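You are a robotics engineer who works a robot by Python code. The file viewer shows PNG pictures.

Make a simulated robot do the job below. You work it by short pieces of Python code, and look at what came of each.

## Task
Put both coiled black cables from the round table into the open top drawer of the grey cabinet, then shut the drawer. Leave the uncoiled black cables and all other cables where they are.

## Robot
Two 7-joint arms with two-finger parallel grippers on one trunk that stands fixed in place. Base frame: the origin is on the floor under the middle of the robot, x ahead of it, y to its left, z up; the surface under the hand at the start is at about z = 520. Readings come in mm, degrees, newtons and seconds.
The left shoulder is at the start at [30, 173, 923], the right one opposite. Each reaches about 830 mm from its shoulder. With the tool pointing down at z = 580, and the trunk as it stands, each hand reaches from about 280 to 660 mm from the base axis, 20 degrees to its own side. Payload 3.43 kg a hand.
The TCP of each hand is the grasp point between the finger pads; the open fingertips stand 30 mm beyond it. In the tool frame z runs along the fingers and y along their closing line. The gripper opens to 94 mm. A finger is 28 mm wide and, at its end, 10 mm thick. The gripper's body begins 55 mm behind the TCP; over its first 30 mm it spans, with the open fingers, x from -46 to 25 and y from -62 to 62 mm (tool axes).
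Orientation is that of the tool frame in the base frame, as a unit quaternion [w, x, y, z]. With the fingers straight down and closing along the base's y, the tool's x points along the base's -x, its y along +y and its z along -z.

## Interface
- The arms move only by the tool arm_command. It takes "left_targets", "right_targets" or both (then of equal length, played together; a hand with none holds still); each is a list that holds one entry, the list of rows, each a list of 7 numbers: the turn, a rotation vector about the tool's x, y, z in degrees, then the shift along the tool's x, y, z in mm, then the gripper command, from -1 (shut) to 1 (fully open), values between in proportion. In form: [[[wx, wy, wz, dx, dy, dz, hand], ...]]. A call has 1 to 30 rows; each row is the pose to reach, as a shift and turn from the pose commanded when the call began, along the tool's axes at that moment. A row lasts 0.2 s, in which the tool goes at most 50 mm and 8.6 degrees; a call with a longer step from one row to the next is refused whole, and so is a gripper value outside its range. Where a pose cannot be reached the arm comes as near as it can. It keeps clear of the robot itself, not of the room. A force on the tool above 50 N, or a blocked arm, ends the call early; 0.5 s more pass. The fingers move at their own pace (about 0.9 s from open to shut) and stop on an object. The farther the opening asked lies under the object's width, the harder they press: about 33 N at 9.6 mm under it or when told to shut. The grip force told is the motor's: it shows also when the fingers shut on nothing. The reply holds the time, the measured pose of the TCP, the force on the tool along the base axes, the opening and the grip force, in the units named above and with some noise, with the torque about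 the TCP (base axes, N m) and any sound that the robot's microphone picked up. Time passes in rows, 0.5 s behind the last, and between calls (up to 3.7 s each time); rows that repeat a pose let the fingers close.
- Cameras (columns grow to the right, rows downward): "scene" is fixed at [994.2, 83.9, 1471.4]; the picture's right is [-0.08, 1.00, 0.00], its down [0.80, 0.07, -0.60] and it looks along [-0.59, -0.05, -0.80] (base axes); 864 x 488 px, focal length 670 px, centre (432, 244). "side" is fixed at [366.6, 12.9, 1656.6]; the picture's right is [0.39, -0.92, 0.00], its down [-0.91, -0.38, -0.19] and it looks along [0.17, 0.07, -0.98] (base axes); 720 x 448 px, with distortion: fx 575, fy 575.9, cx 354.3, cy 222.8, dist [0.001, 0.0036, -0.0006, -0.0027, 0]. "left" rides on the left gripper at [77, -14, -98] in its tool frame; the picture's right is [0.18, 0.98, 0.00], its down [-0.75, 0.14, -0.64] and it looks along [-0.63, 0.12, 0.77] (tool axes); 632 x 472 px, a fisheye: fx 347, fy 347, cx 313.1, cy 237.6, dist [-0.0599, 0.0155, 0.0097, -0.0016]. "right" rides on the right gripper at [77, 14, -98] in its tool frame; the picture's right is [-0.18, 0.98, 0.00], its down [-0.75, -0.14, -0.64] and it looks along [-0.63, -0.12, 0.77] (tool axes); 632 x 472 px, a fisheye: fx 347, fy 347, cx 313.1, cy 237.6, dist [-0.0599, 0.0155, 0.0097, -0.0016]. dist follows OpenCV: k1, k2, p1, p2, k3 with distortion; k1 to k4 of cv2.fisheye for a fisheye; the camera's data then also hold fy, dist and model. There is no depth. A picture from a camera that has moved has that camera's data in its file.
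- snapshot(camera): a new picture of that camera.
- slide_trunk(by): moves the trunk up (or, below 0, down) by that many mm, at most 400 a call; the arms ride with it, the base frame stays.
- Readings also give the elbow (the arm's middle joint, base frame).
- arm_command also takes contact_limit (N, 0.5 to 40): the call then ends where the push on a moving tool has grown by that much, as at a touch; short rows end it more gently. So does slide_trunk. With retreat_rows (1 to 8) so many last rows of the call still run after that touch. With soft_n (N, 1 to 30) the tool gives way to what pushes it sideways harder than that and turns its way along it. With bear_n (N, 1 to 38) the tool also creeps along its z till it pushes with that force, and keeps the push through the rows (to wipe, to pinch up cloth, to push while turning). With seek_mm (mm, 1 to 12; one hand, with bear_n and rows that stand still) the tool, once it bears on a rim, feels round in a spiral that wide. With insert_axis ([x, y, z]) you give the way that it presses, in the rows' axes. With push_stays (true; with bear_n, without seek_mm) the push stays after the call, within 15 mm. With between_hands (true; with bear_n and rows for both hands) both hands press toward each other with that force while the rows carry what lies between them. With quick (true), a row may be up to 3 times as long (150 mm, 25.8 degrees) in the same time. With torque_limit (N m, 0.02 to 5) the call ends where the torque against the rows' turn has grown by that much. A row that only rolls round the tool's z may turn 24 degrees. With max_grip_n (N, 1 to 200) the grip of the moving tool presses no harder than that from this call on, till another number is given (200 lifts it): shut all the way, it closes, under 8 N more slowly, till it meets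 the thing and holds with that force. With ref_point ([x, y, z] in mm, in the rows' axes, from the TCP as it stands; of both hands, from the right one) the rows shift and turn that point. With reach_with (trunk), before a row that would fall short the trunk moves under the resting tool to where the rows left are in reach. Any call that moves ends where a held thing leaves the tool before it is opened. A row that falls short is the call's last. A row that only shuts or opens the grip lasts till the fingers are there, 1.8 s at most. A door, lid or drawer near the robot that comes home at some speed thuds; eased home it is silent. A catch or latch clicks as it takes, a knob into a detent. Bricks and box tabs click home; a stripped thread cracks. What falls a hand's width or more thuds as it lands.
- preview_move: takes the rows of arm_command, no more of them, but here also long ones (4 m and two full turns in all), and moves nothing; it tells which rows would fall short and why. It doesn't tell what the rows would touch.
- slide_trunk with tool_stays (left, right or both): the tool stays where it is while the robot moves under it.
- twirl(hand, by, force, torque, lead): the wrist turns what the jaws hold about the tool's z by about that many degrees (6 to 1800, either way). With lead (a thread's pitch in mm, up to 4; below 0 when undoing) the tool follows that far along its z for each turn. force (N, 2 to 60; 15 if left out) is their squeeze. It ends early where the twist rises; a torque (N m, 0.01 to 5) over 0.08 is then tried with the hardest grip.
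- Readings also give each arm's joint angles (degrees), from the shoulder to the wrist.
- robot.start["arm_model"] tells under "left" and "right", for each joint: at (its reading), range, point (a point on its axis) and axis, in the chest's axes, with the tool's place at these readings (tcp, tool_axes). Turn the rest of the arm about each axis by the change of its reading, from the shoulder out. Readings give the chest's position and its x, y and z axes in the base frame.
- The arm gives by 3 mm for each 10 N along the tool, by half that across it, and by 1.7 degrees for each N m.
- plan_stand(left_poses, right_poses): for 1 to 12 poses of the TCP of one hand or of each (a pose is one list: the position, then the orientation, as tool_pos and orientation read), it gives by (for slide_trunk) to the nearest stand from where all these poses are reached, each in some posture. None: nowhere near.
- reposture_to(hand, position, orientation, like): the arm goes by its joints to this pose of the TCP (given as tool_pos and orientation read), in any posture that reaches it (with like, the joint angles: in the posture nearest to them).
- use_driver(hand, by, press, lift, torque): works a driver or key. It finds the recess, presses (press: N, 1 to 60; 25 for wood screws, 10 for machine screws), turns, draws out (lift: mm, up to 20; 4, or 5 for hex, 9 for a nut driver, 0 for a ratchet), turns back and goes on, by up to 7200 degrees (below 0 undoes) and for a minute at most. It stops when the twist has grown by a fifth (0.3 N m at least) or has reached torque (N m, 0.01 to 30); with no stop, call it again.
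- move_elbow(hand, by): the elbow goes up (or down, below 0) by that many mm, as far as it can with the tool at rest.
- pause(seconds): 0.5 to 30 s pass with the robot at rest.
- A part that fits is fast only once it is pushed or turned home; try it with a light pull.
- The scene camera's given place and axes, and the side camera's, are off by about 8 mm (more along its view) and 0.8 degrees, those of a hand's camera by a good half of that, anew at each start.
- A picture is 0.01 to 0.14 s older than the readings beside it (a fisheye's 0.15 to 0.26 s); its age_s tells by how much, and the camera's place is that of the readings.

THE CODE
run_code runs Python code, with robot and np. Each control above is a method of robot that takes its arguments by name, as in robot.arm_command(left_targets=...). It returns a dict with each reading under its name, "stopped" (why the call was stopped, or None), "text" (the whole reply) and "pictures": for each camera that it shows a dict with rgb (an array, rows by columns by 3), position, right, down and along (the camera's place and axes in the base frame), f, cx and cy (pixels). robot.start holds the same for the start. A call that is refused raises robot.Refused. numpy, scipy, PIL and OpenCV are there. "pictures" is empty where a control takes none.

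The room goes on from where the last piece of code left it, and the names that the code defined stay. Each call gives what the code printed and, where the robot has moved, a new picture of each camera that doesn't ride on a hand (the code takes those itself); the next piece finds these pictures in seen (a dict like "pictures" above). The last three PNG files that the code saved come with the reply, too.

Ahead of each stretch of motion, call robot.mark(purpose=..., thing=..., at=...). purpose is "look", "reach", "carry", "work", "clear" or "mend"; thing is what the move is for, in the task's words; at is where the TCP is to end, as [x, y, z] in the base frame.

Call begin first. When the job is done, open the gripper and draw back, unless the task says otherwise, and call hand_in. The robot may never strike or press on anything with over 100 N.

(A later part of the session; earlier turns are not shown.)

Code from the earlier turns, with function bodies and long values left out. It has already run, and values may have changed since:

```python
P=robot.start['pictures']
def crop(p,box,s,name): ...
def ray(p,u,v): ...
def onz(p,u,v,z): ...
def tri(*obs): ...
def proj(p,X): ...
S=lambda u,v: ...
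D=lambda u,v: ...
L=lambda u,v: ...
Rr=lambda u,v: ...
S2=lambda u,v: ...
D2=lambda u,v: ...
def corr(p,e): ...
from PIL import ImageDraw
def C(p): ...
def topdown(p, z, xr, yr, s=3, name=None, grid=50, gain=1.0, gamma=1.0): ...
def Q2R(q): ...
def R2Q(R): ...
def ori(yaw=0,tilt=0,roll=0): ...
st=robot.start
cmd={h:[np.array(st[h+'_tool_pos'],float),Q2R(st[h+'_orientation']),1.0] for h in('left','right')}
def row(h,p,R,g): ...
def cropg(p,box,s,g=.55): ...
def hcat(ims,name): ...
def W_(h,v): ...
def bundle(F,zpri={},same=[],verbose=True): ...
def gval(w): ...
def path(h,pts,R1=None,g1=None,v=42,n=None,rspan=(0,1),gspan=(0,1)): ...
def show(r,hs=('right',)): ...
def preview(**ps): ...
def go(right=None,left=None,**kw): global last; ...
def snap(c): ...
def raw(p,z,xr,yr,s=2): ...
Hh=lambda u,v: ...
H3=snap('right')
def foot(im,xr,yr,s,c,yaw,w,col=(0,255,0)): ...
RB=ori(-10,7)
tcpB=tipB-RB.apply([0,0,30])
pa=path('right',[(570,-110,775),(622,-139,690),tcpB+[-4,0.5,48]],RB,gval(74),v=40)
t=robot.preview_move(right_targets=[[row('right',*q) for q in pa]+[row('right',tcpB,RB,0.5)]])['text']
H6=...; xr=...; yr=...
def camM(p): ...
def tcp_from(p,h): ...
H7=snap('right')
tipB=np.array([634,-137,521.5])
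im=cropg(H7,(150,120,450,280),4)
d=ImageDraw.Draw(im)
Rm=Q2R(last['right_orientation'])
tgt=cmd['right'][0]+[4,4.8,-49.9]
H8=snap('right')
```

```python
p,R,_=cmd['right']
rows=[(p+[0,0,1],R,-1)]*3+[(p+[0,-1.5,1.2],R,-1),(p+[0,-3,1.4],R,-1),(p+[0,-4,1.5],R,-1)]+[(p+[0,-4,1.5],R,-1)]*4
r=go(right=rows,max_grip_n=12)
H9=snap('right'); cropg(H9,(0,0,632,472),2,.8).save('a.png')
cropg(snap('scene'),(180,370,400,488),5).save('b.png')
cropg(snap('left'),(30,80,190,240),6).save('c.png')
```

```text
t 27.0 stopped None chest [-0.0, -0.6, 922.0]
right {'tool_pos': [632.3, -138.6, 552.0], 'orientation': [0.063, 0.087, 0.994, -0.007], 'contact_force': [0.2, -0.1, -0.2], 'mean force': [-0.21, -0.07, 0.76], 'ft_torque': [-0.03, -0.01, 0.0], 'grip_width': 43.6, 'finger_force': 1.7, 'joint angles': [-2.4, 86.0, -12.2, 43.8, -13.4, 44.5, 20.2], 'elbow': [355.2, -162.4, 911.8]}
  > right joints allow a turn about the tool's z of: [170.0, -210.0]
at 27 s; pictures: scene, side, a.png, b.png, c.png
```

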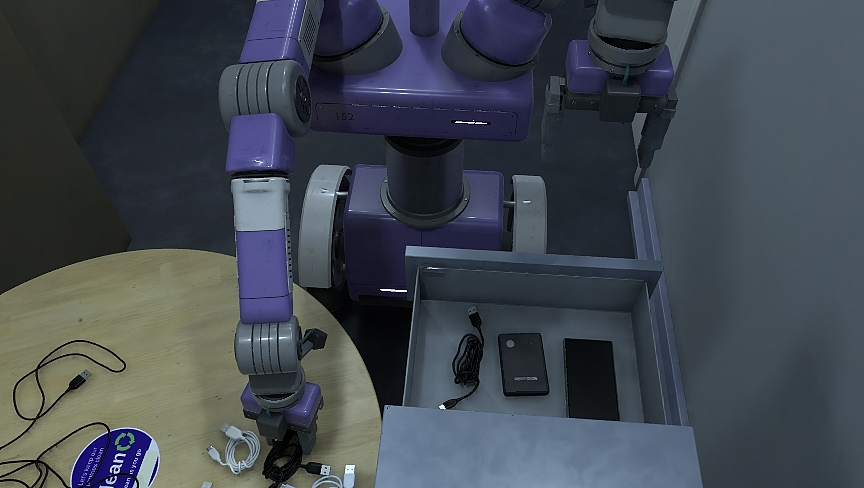

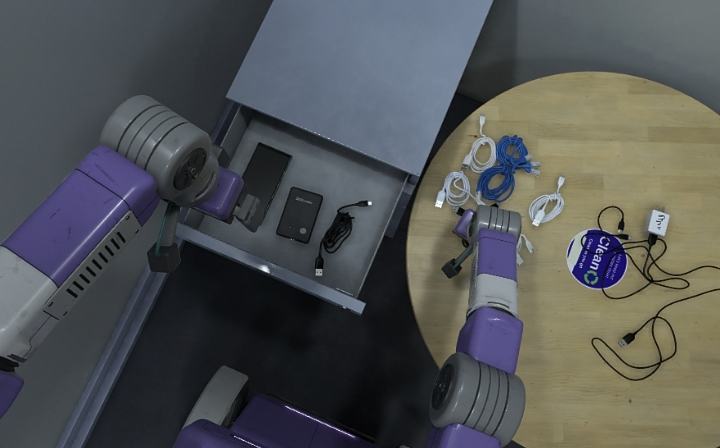

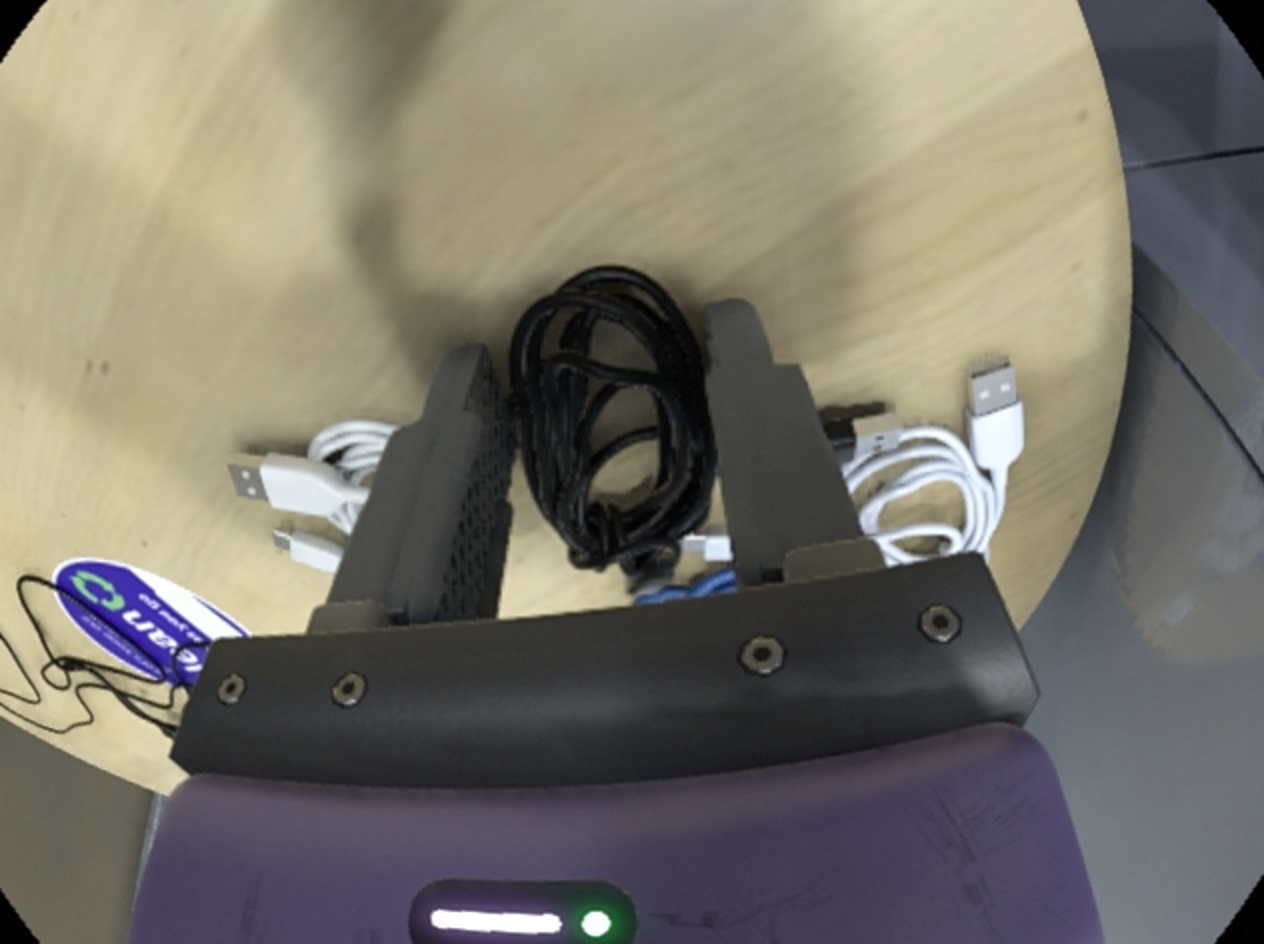

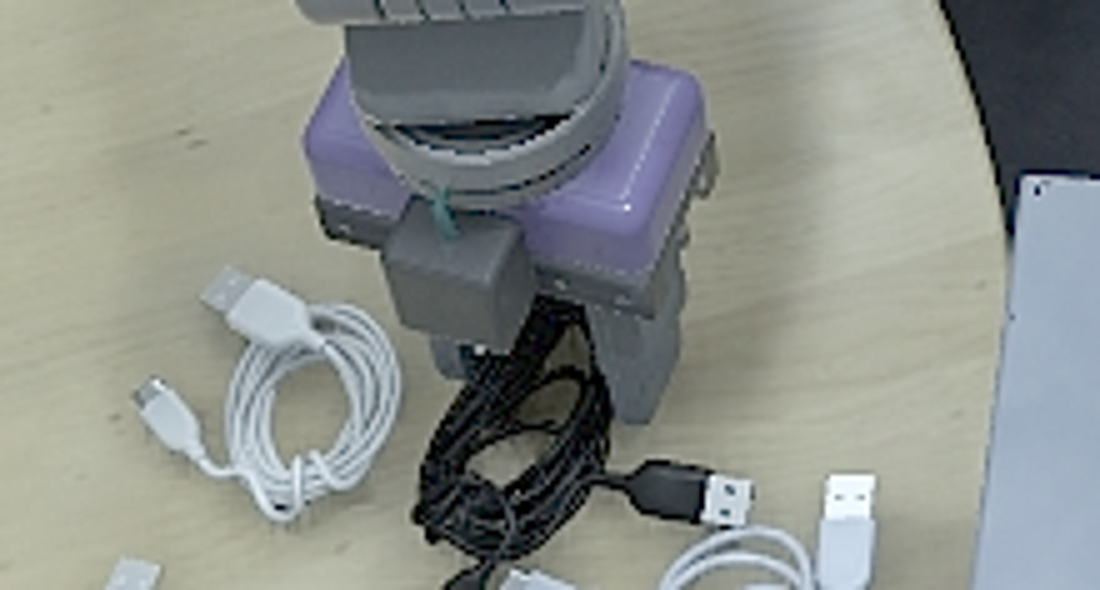

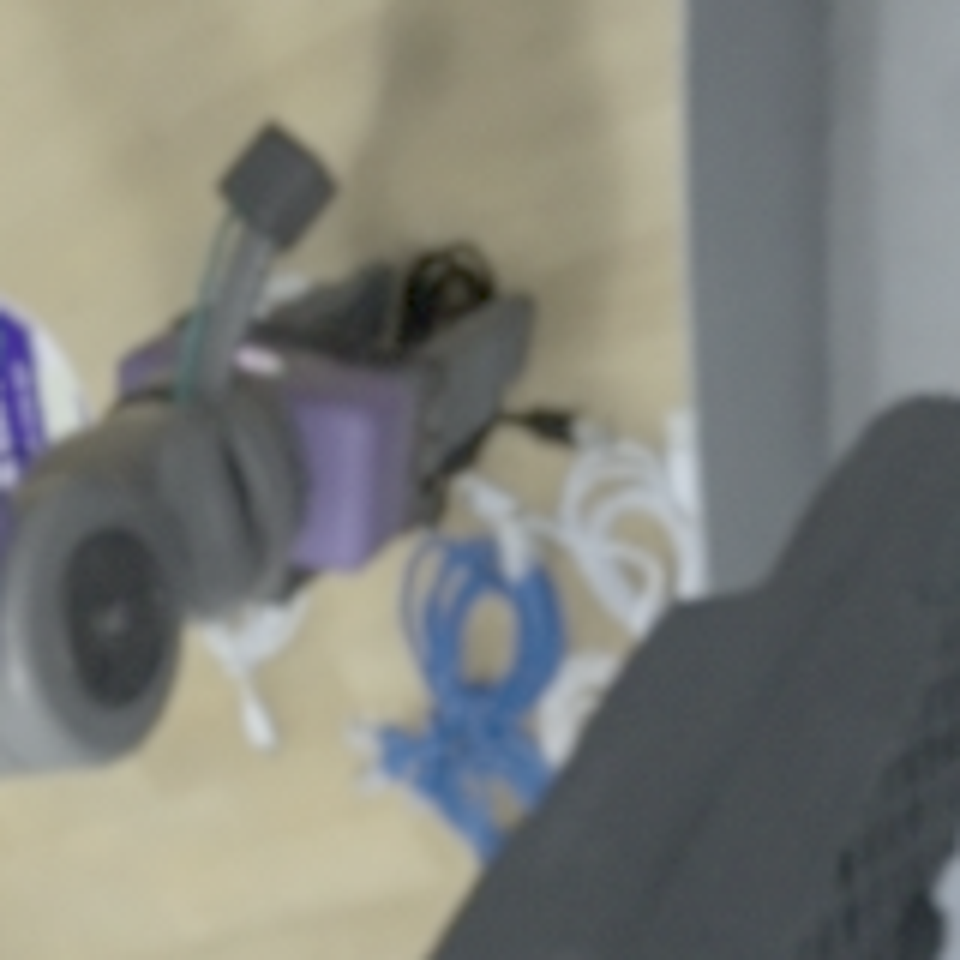

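```python
r=robot.pause(seconds=2.5); show(r); last=r
H9=snap('right'); cropg(H9,(0,0,632,472),2,.8).save('a.png')
cropg(snap('scene'),(180,370,400,488),5).save('b.png')
```

```text
t 29.6 stopped None chest [-0.2, -0.5, 922.0]
right {'tool_pos': [632.4, -138.3, 552.2], 'orientation': [0.061, 0.088, 0.994, -0.003], 'contact_force': [0.5, 1.0, 3.0], 'mean force': [-0.17, 0.35, 1.6], 'ft_torque': [0.04, -0.01, 0.02], 'grip_width': 23.0, 'finger_force': 4.1, 'joint angles': [-2.2, 85.9, -11.9, 43.8, -13.2, 44.5, 19.8], 'elbow': [353.1, -163.1, 913.8]}
at 30 s; pictures: scene, side, a.png, b.png
```

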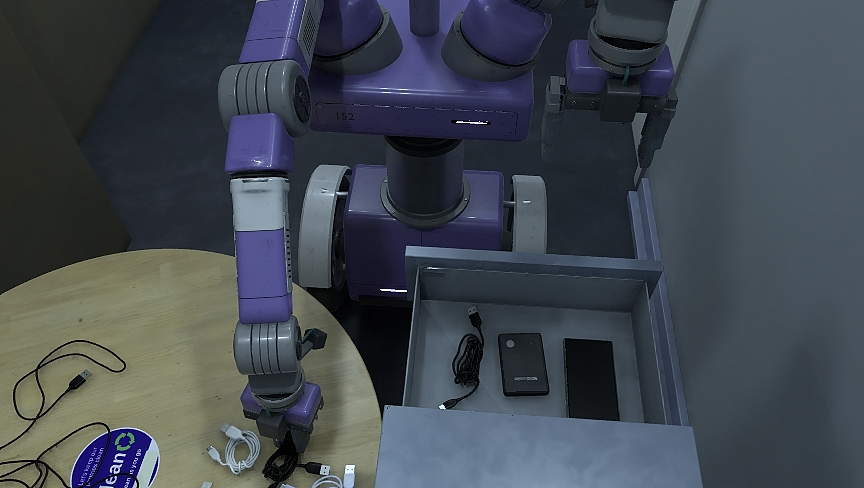

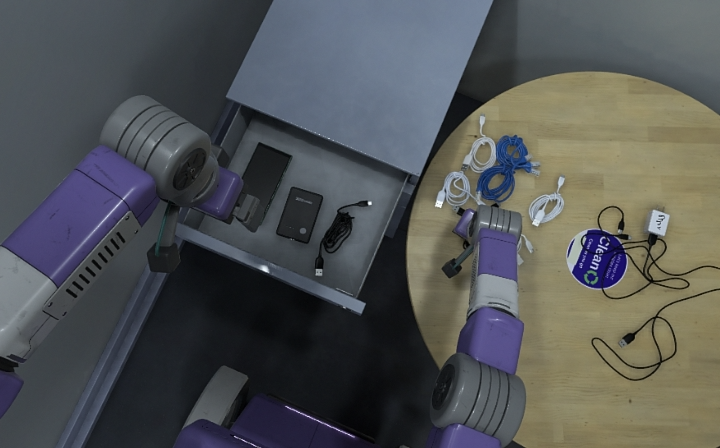

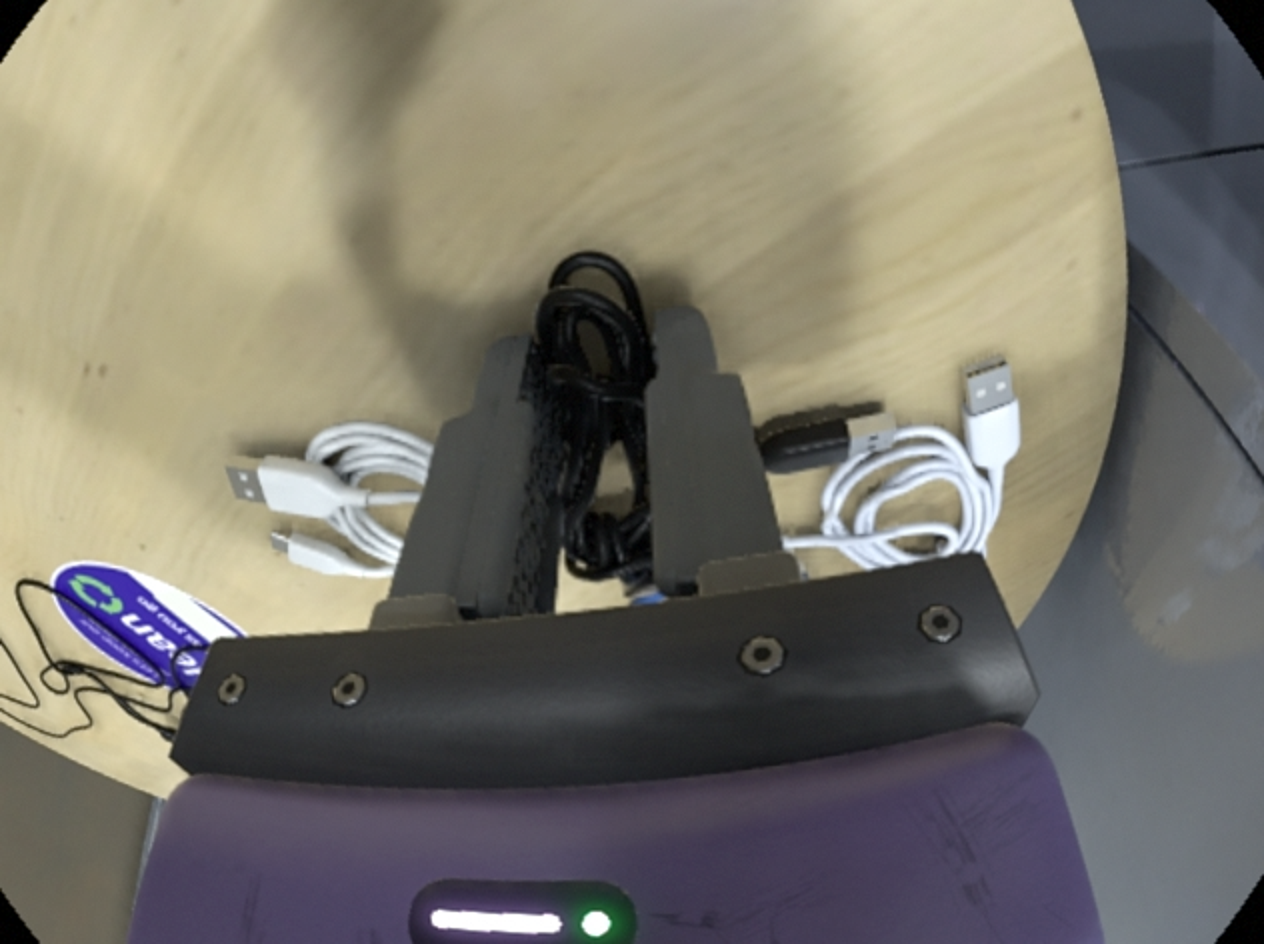

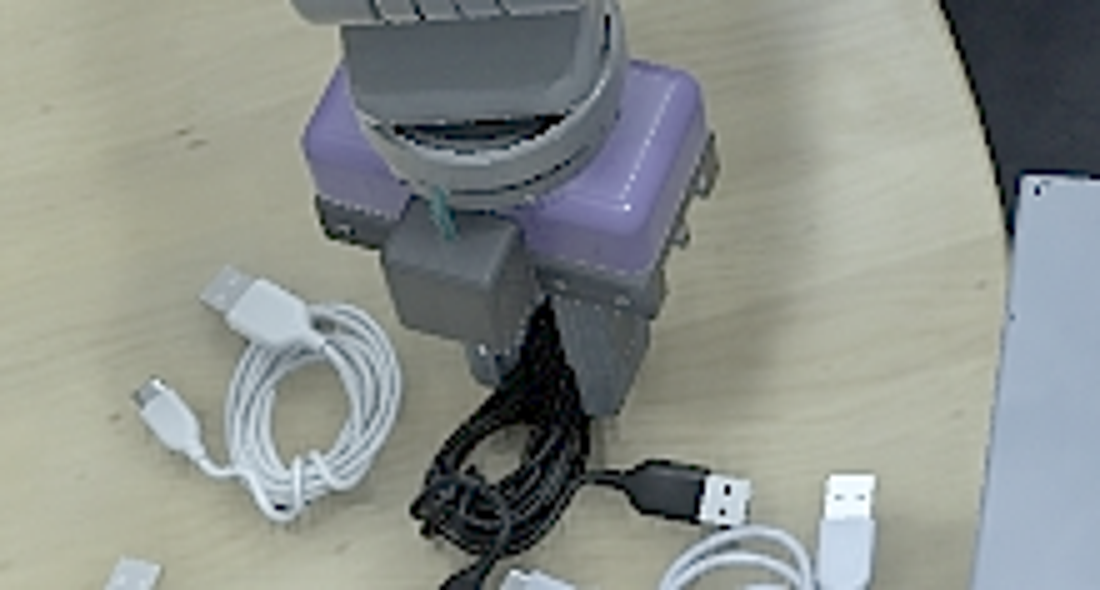

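```python
robot.mark(purpose='carry',thing='second coiled black cable',at=[595,125,634])
p,R,_=cmd['right']
pre=[(p+[-0.3,0,0.5],R,-1),(p+[-1,0,1.5],R,-1),(p+[-2,0,3],R,-1),(p+[-3.5,0,6],R,-1),(p+[-6,0,11],R,-1)]
save=list(cmd['right']); cmd['right']=[pre[-1][0],R,-1]
pa=path('right',[(605,-138,610),(585,-135,730),(565,-105,785)],v=34)
cmd['right']=save
r=go(right=pre+pa)
H10=snap('right'); cropg(H10,(0,0,632,472),2,.8).save('a.png')
s=snap('scene'); cropg(s,(180,220,460,488),4).save('b.png')
l=snap('left'); cropg(l,(0,0,316,300),3).save('c.png')
```

```text
t 32.9 stopped None chest [-0.0, -0.6, 922.0]
right {'tool_pos': [564.7, -106.0, 782.0], 'orientation': [0.06, 0.084, 0.995, -0.005], 'contact_force': [0.4, 0.2, 0.5], 'ft_torque': [0.0, -0.03, -0.01], 'grip_width': 16.3, 'finger_force': 9.4, 'joint angles': [-18.1, 48.3, -13.3, 80.7, -15.9, 49.3, 28.2], 'elbow': [281.5, -168.8, 1125.9]}
  > right joints allow a turn about the tool's z of: [190.0, -230.0]
at 33 s; pictures: scene, side, a.png, b.png, c.png
```

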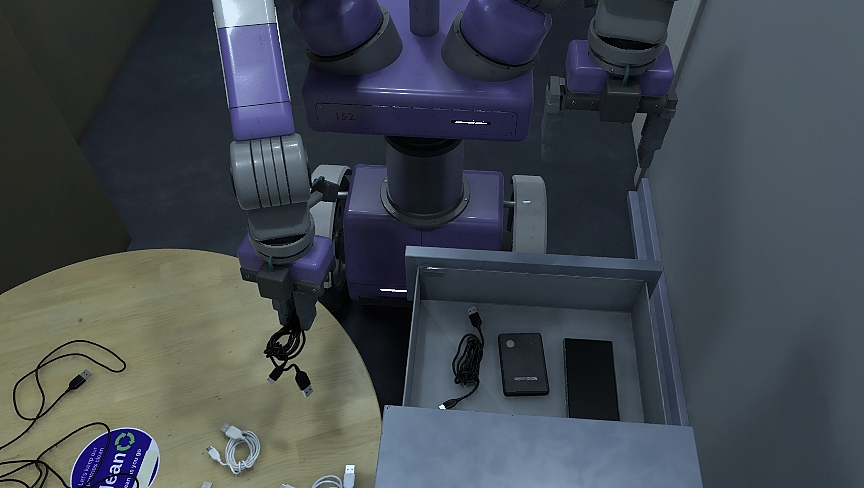

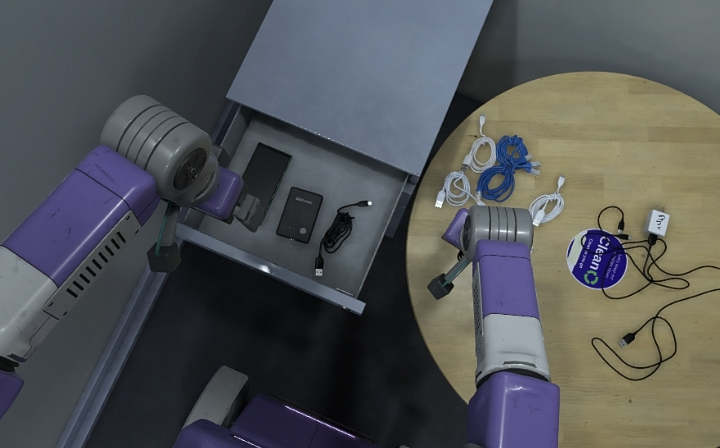

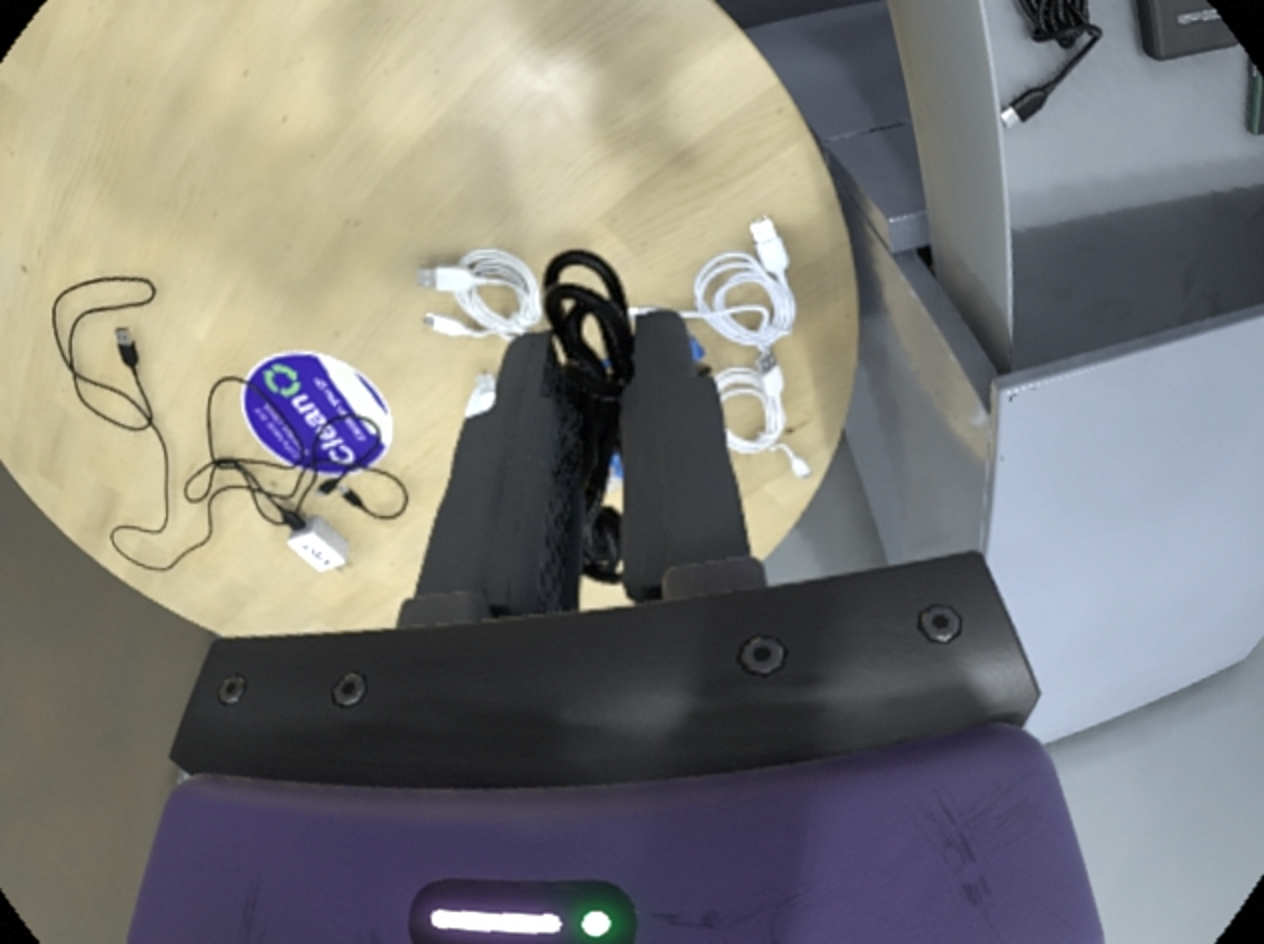

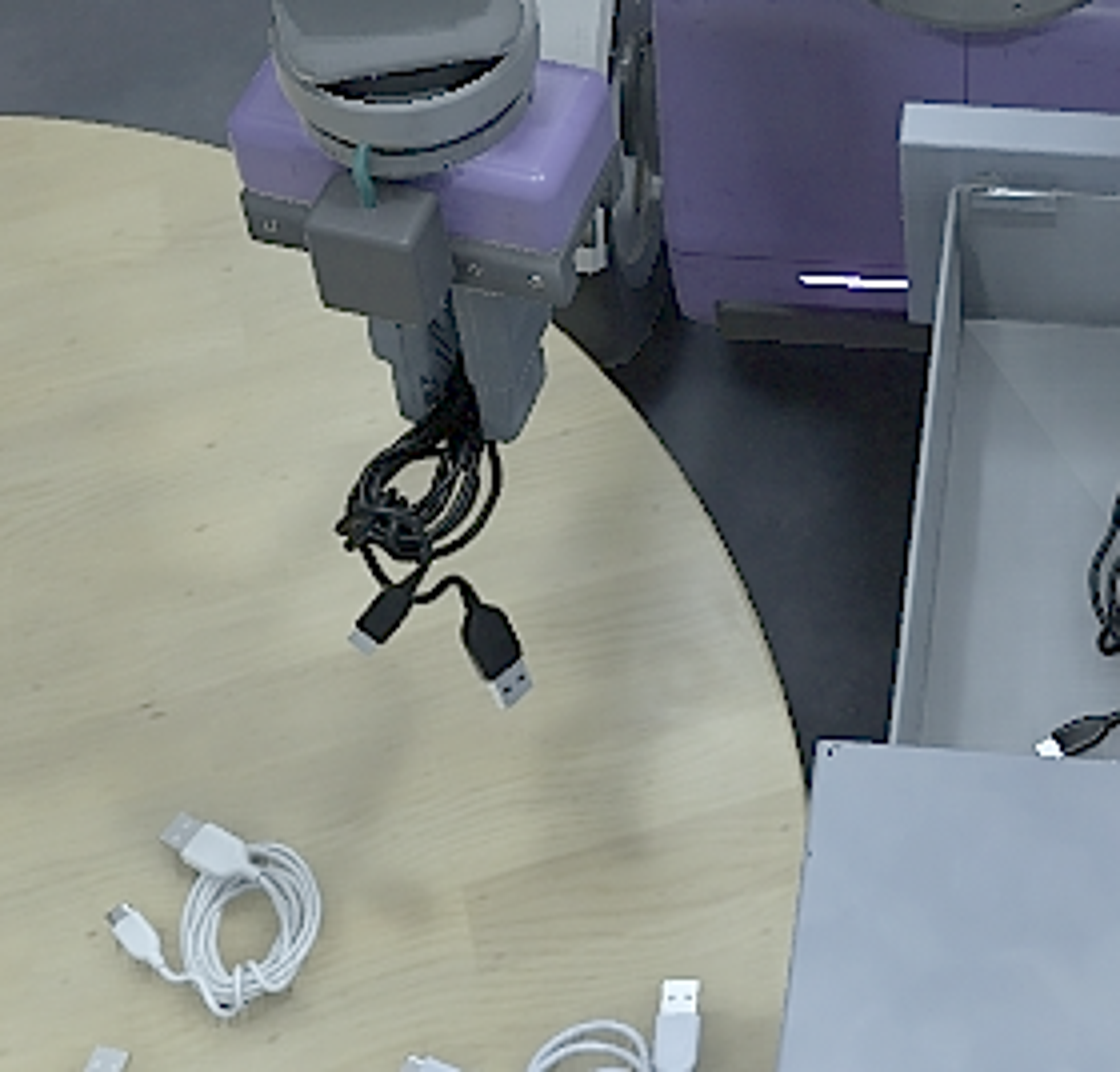

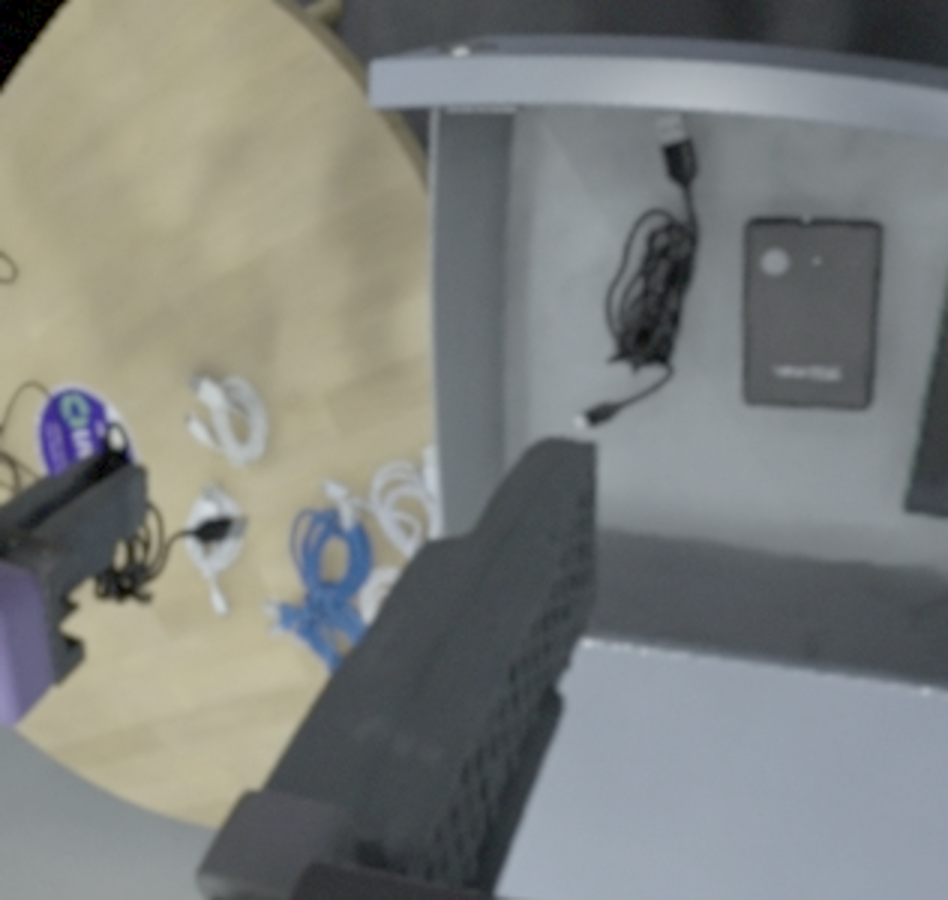

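```python
Sx=lambda u,v:(C(s),180+u/4-.5,220+v/4-.5); Lx=lambda u,v:(C(l),u/3-.5,v/3-.5)
print('usb',tri(Sx(518,700),Lx(245,524)))
print('micro',tri(Sx(358,647),Lx(152,597)))
print('tie',tri(Sx(345,535),Lx(100,587)))
print('lower drawer corner',tri((C(H10),893/2,218/2),(C(H6),1188/2,306/2),(C(H3),962/2,273/2)))
print('lower drawer corner in',tri((C(H10),893/2,252/2),(C(H6),1176/2,363/2),(C(H3),963/2,304/2)))
print('cab top corner',tri((C(H10),993/2,378/2),(C(H3),1075/2,426/2),Sx(817,742)))
```

```text
usb (array([631.1, -94.7, 677.6]), [0.4, 0.4])
micro (array([ 643.4, -130.4,  730.9]), [2.5, 2.5])
tie (array([ 619.6, -135.7,  758.4]), [0.4, 0.4])
lower drawer corner (array([653.5,  11. , 573.5]), [0.2, 0.3, 0.5])
lower drawer corner in (array([671.1,   8.6, 576.5]), [1.2, 0.6, 1.1])
cab top corner (array([649.6,   5. , 703.9]), [0.8, 0.9, 1.0])
at 33 s; pictures: none, as the robot has not moved
```

```python
cmd['right'][0]=np.array([564.7,-105.7,783.0])
pa=path('right',[(558,-60,818),(552,50,818),(550,112,800),(556,121,730),(578,122,680),(593,122,634)],ori(25,7),v=32,rspan=(0,.55))
print(np.array([q[0] for q in pa]).round())
t=robot.preview_move(right_targets=[[row('right',*q) for q in pa]])['text']; print(t)
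if 'every row is in reach' in t:
    robot.mark(purpose='carry',thing='second coiled black cable',at=[593,122,634])
    r=go(right=pa)
    H11=snap('right'); cropg(H11,(0,0,632,472),2,.7).save('a.png')
    s=snap('scene'); cropg(s,(360,240,640,480),4).save('b.png')
    l=snap('left'); cropg(l,(100,0,400,260),4).save('c.png')
```

```text
[[ 564. -103.  785.]
 [ 563.  -93.  792.]
 [ 561.  -76.  802.]
 [ 558.  -50.  812.]
 [ 556.  -21.  817.]
 [ 554.    9.  818.]
 [ 553.   38.  816.]
 [ 551.   68.  812.]
 [ 551.   96.  802.]
 [ 552.  113.  779.]
 [ 555.  118.  750.]
 [ 561.  121.  721.]
 [ 572.  122.  694.]
 [ 582.  122.  668.]
 [ 588.  122.  649.]
 [ 592.  122.  638.]
 [ 593.  122.  634.]]
every row is in reach
t 36.8 stopped None chest [-0.0, -0.6, 922.0]
right {'tool_pos': [593.4, 123.7, 633.7], 'orientation': [0.059, -0.215, 0.975, 0.014], 'contact_force': [0.0, -1.1, 1.0], 'ft_torque': [0.05, 0.0, -0.03], 'grip_width': 12.8, 'finger_force': 9.6, 'joint angles': [-24.4, 92.1, -2.0, 30.8, -18.7, 59.8, 8.3], 'elbow': [321.0, -34.7, 923.1]}
  > right joints allow a turn about the tool's z of: [170.0, -190.0]
at 37 s; pictures: scene, side, a.png, b.png, c.png
```

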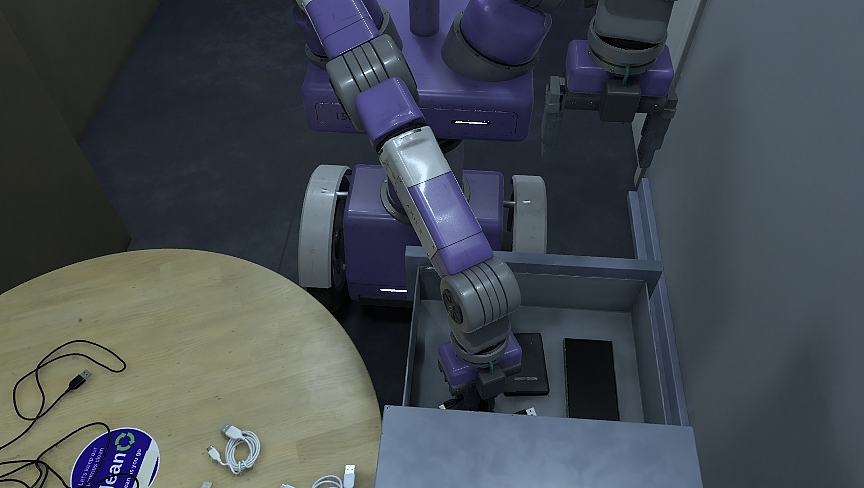

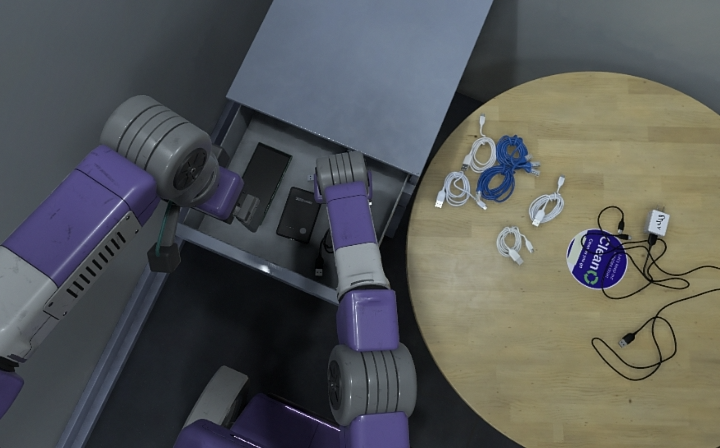

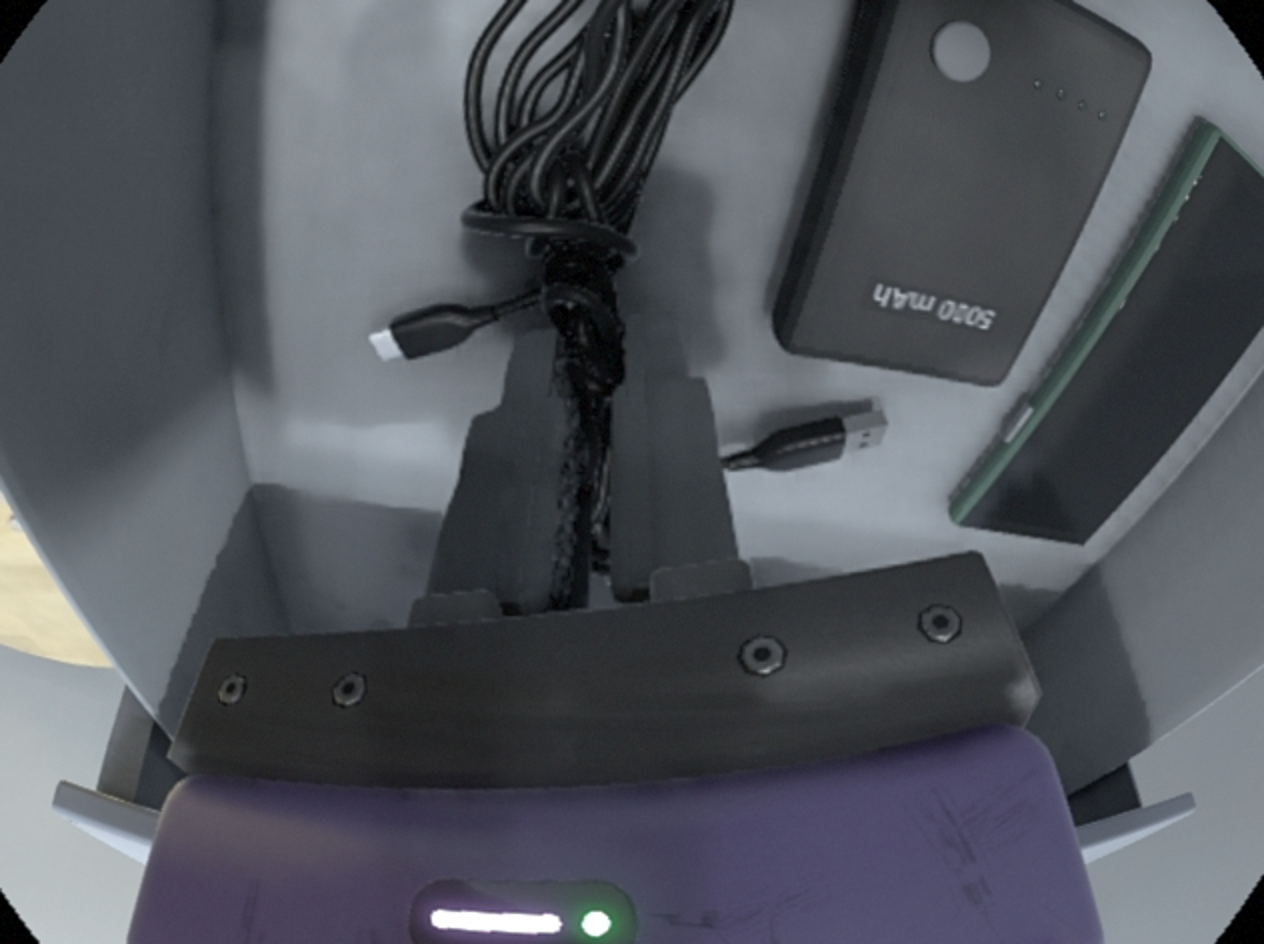

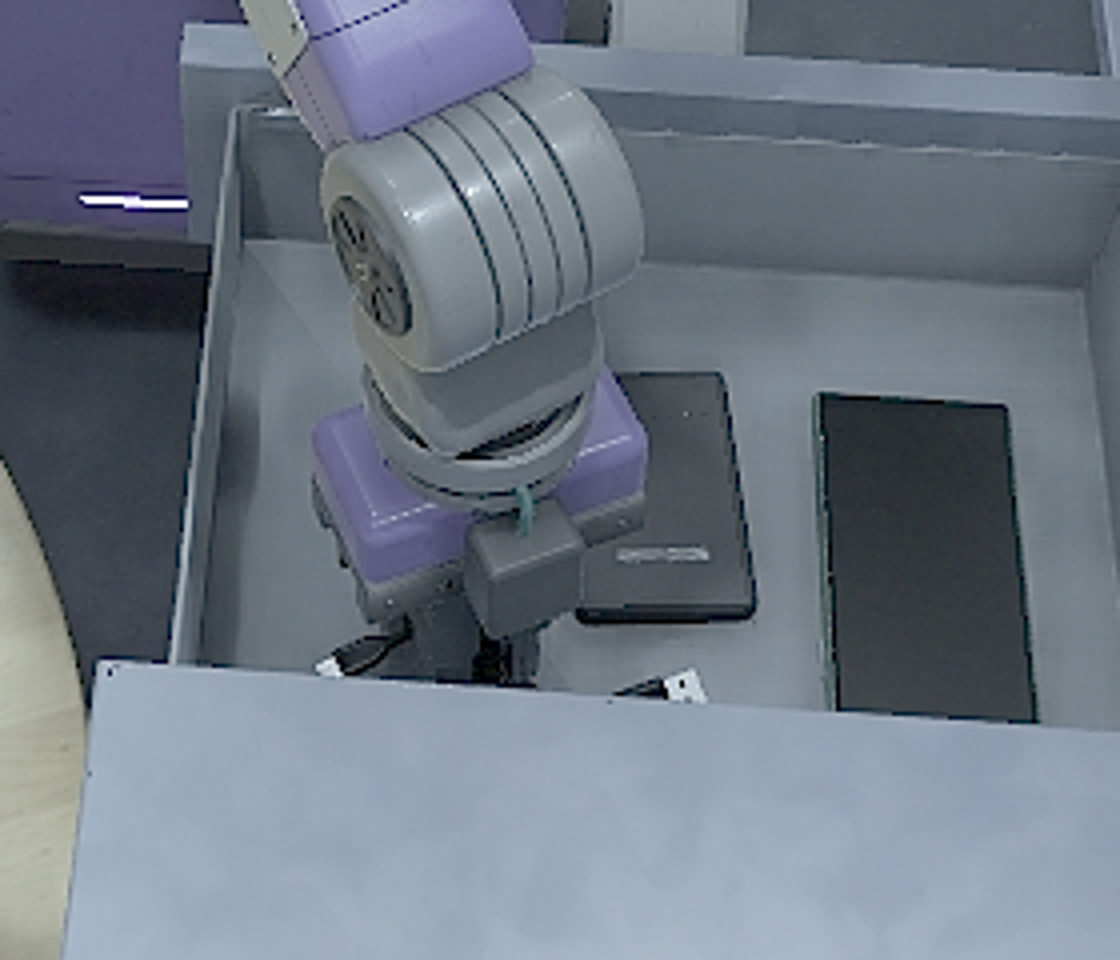

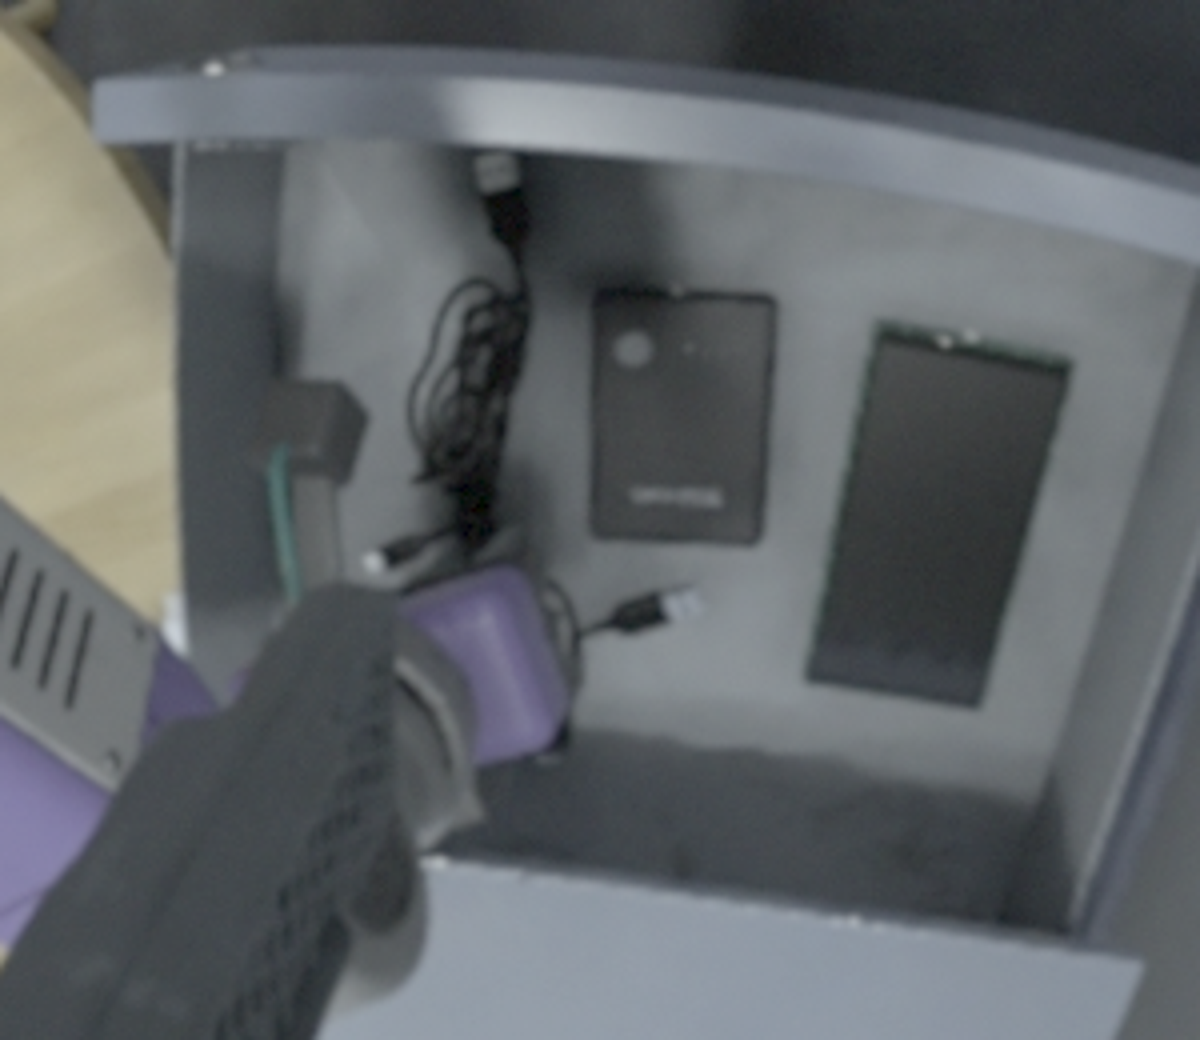

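```python
robot.mark(purpose='clear',thing='second coiled black cable',at=[568,108,765])
p,R,_=cmd['right']; g=gval(66)
rows=[(p+[0,0,-1],R,gval(30)),(p+[0,-1,-1],R,gval(44)),(p+[0,-2,1],R,gval(50)),(p+[0,-2,5],R,gval(56)),(p+[0,-2,10],R,g),(p+[-1,-2,18],R,g),(p+[-4,-3,38],R,g),(p+[-10,-5,72],R,g),(p+[-18,-9,108],R,g),(p+[-25,-14,131],R,g)]
r=go(right=rows)
H12=snap('right'); cropg(H12,(0,0,632,472),2,.7).save('a.png')
s=snap('scene'); cropg(s,(360,200,640,440),4).save('b.png')
```

```text
t 39.8 stopped None chest [0.2, -0.5, 922.0]
right {'tool_pos': [568.6, 107.3, 764.5], 'orientation': [0.06, -0.215, 0.975, 0.013], 'contact_force': [-0.4, 0.5, -0.3], 'ft_torque': [-0.05, 0.01, 0.02], 'grip_width': 66.0, 'finger_force': 0.2, 'joint angles': [-28.7, 68.9, -2.4, 54.5, -18.3, 60.1, 11.5], 'elbow': [306.7, -60.5, 1052.5]}
  > right joints allow a turn about the tool's z of: [180.0, -200.0]
at 40 s; pictures: scene, side, a.png, b.png
```

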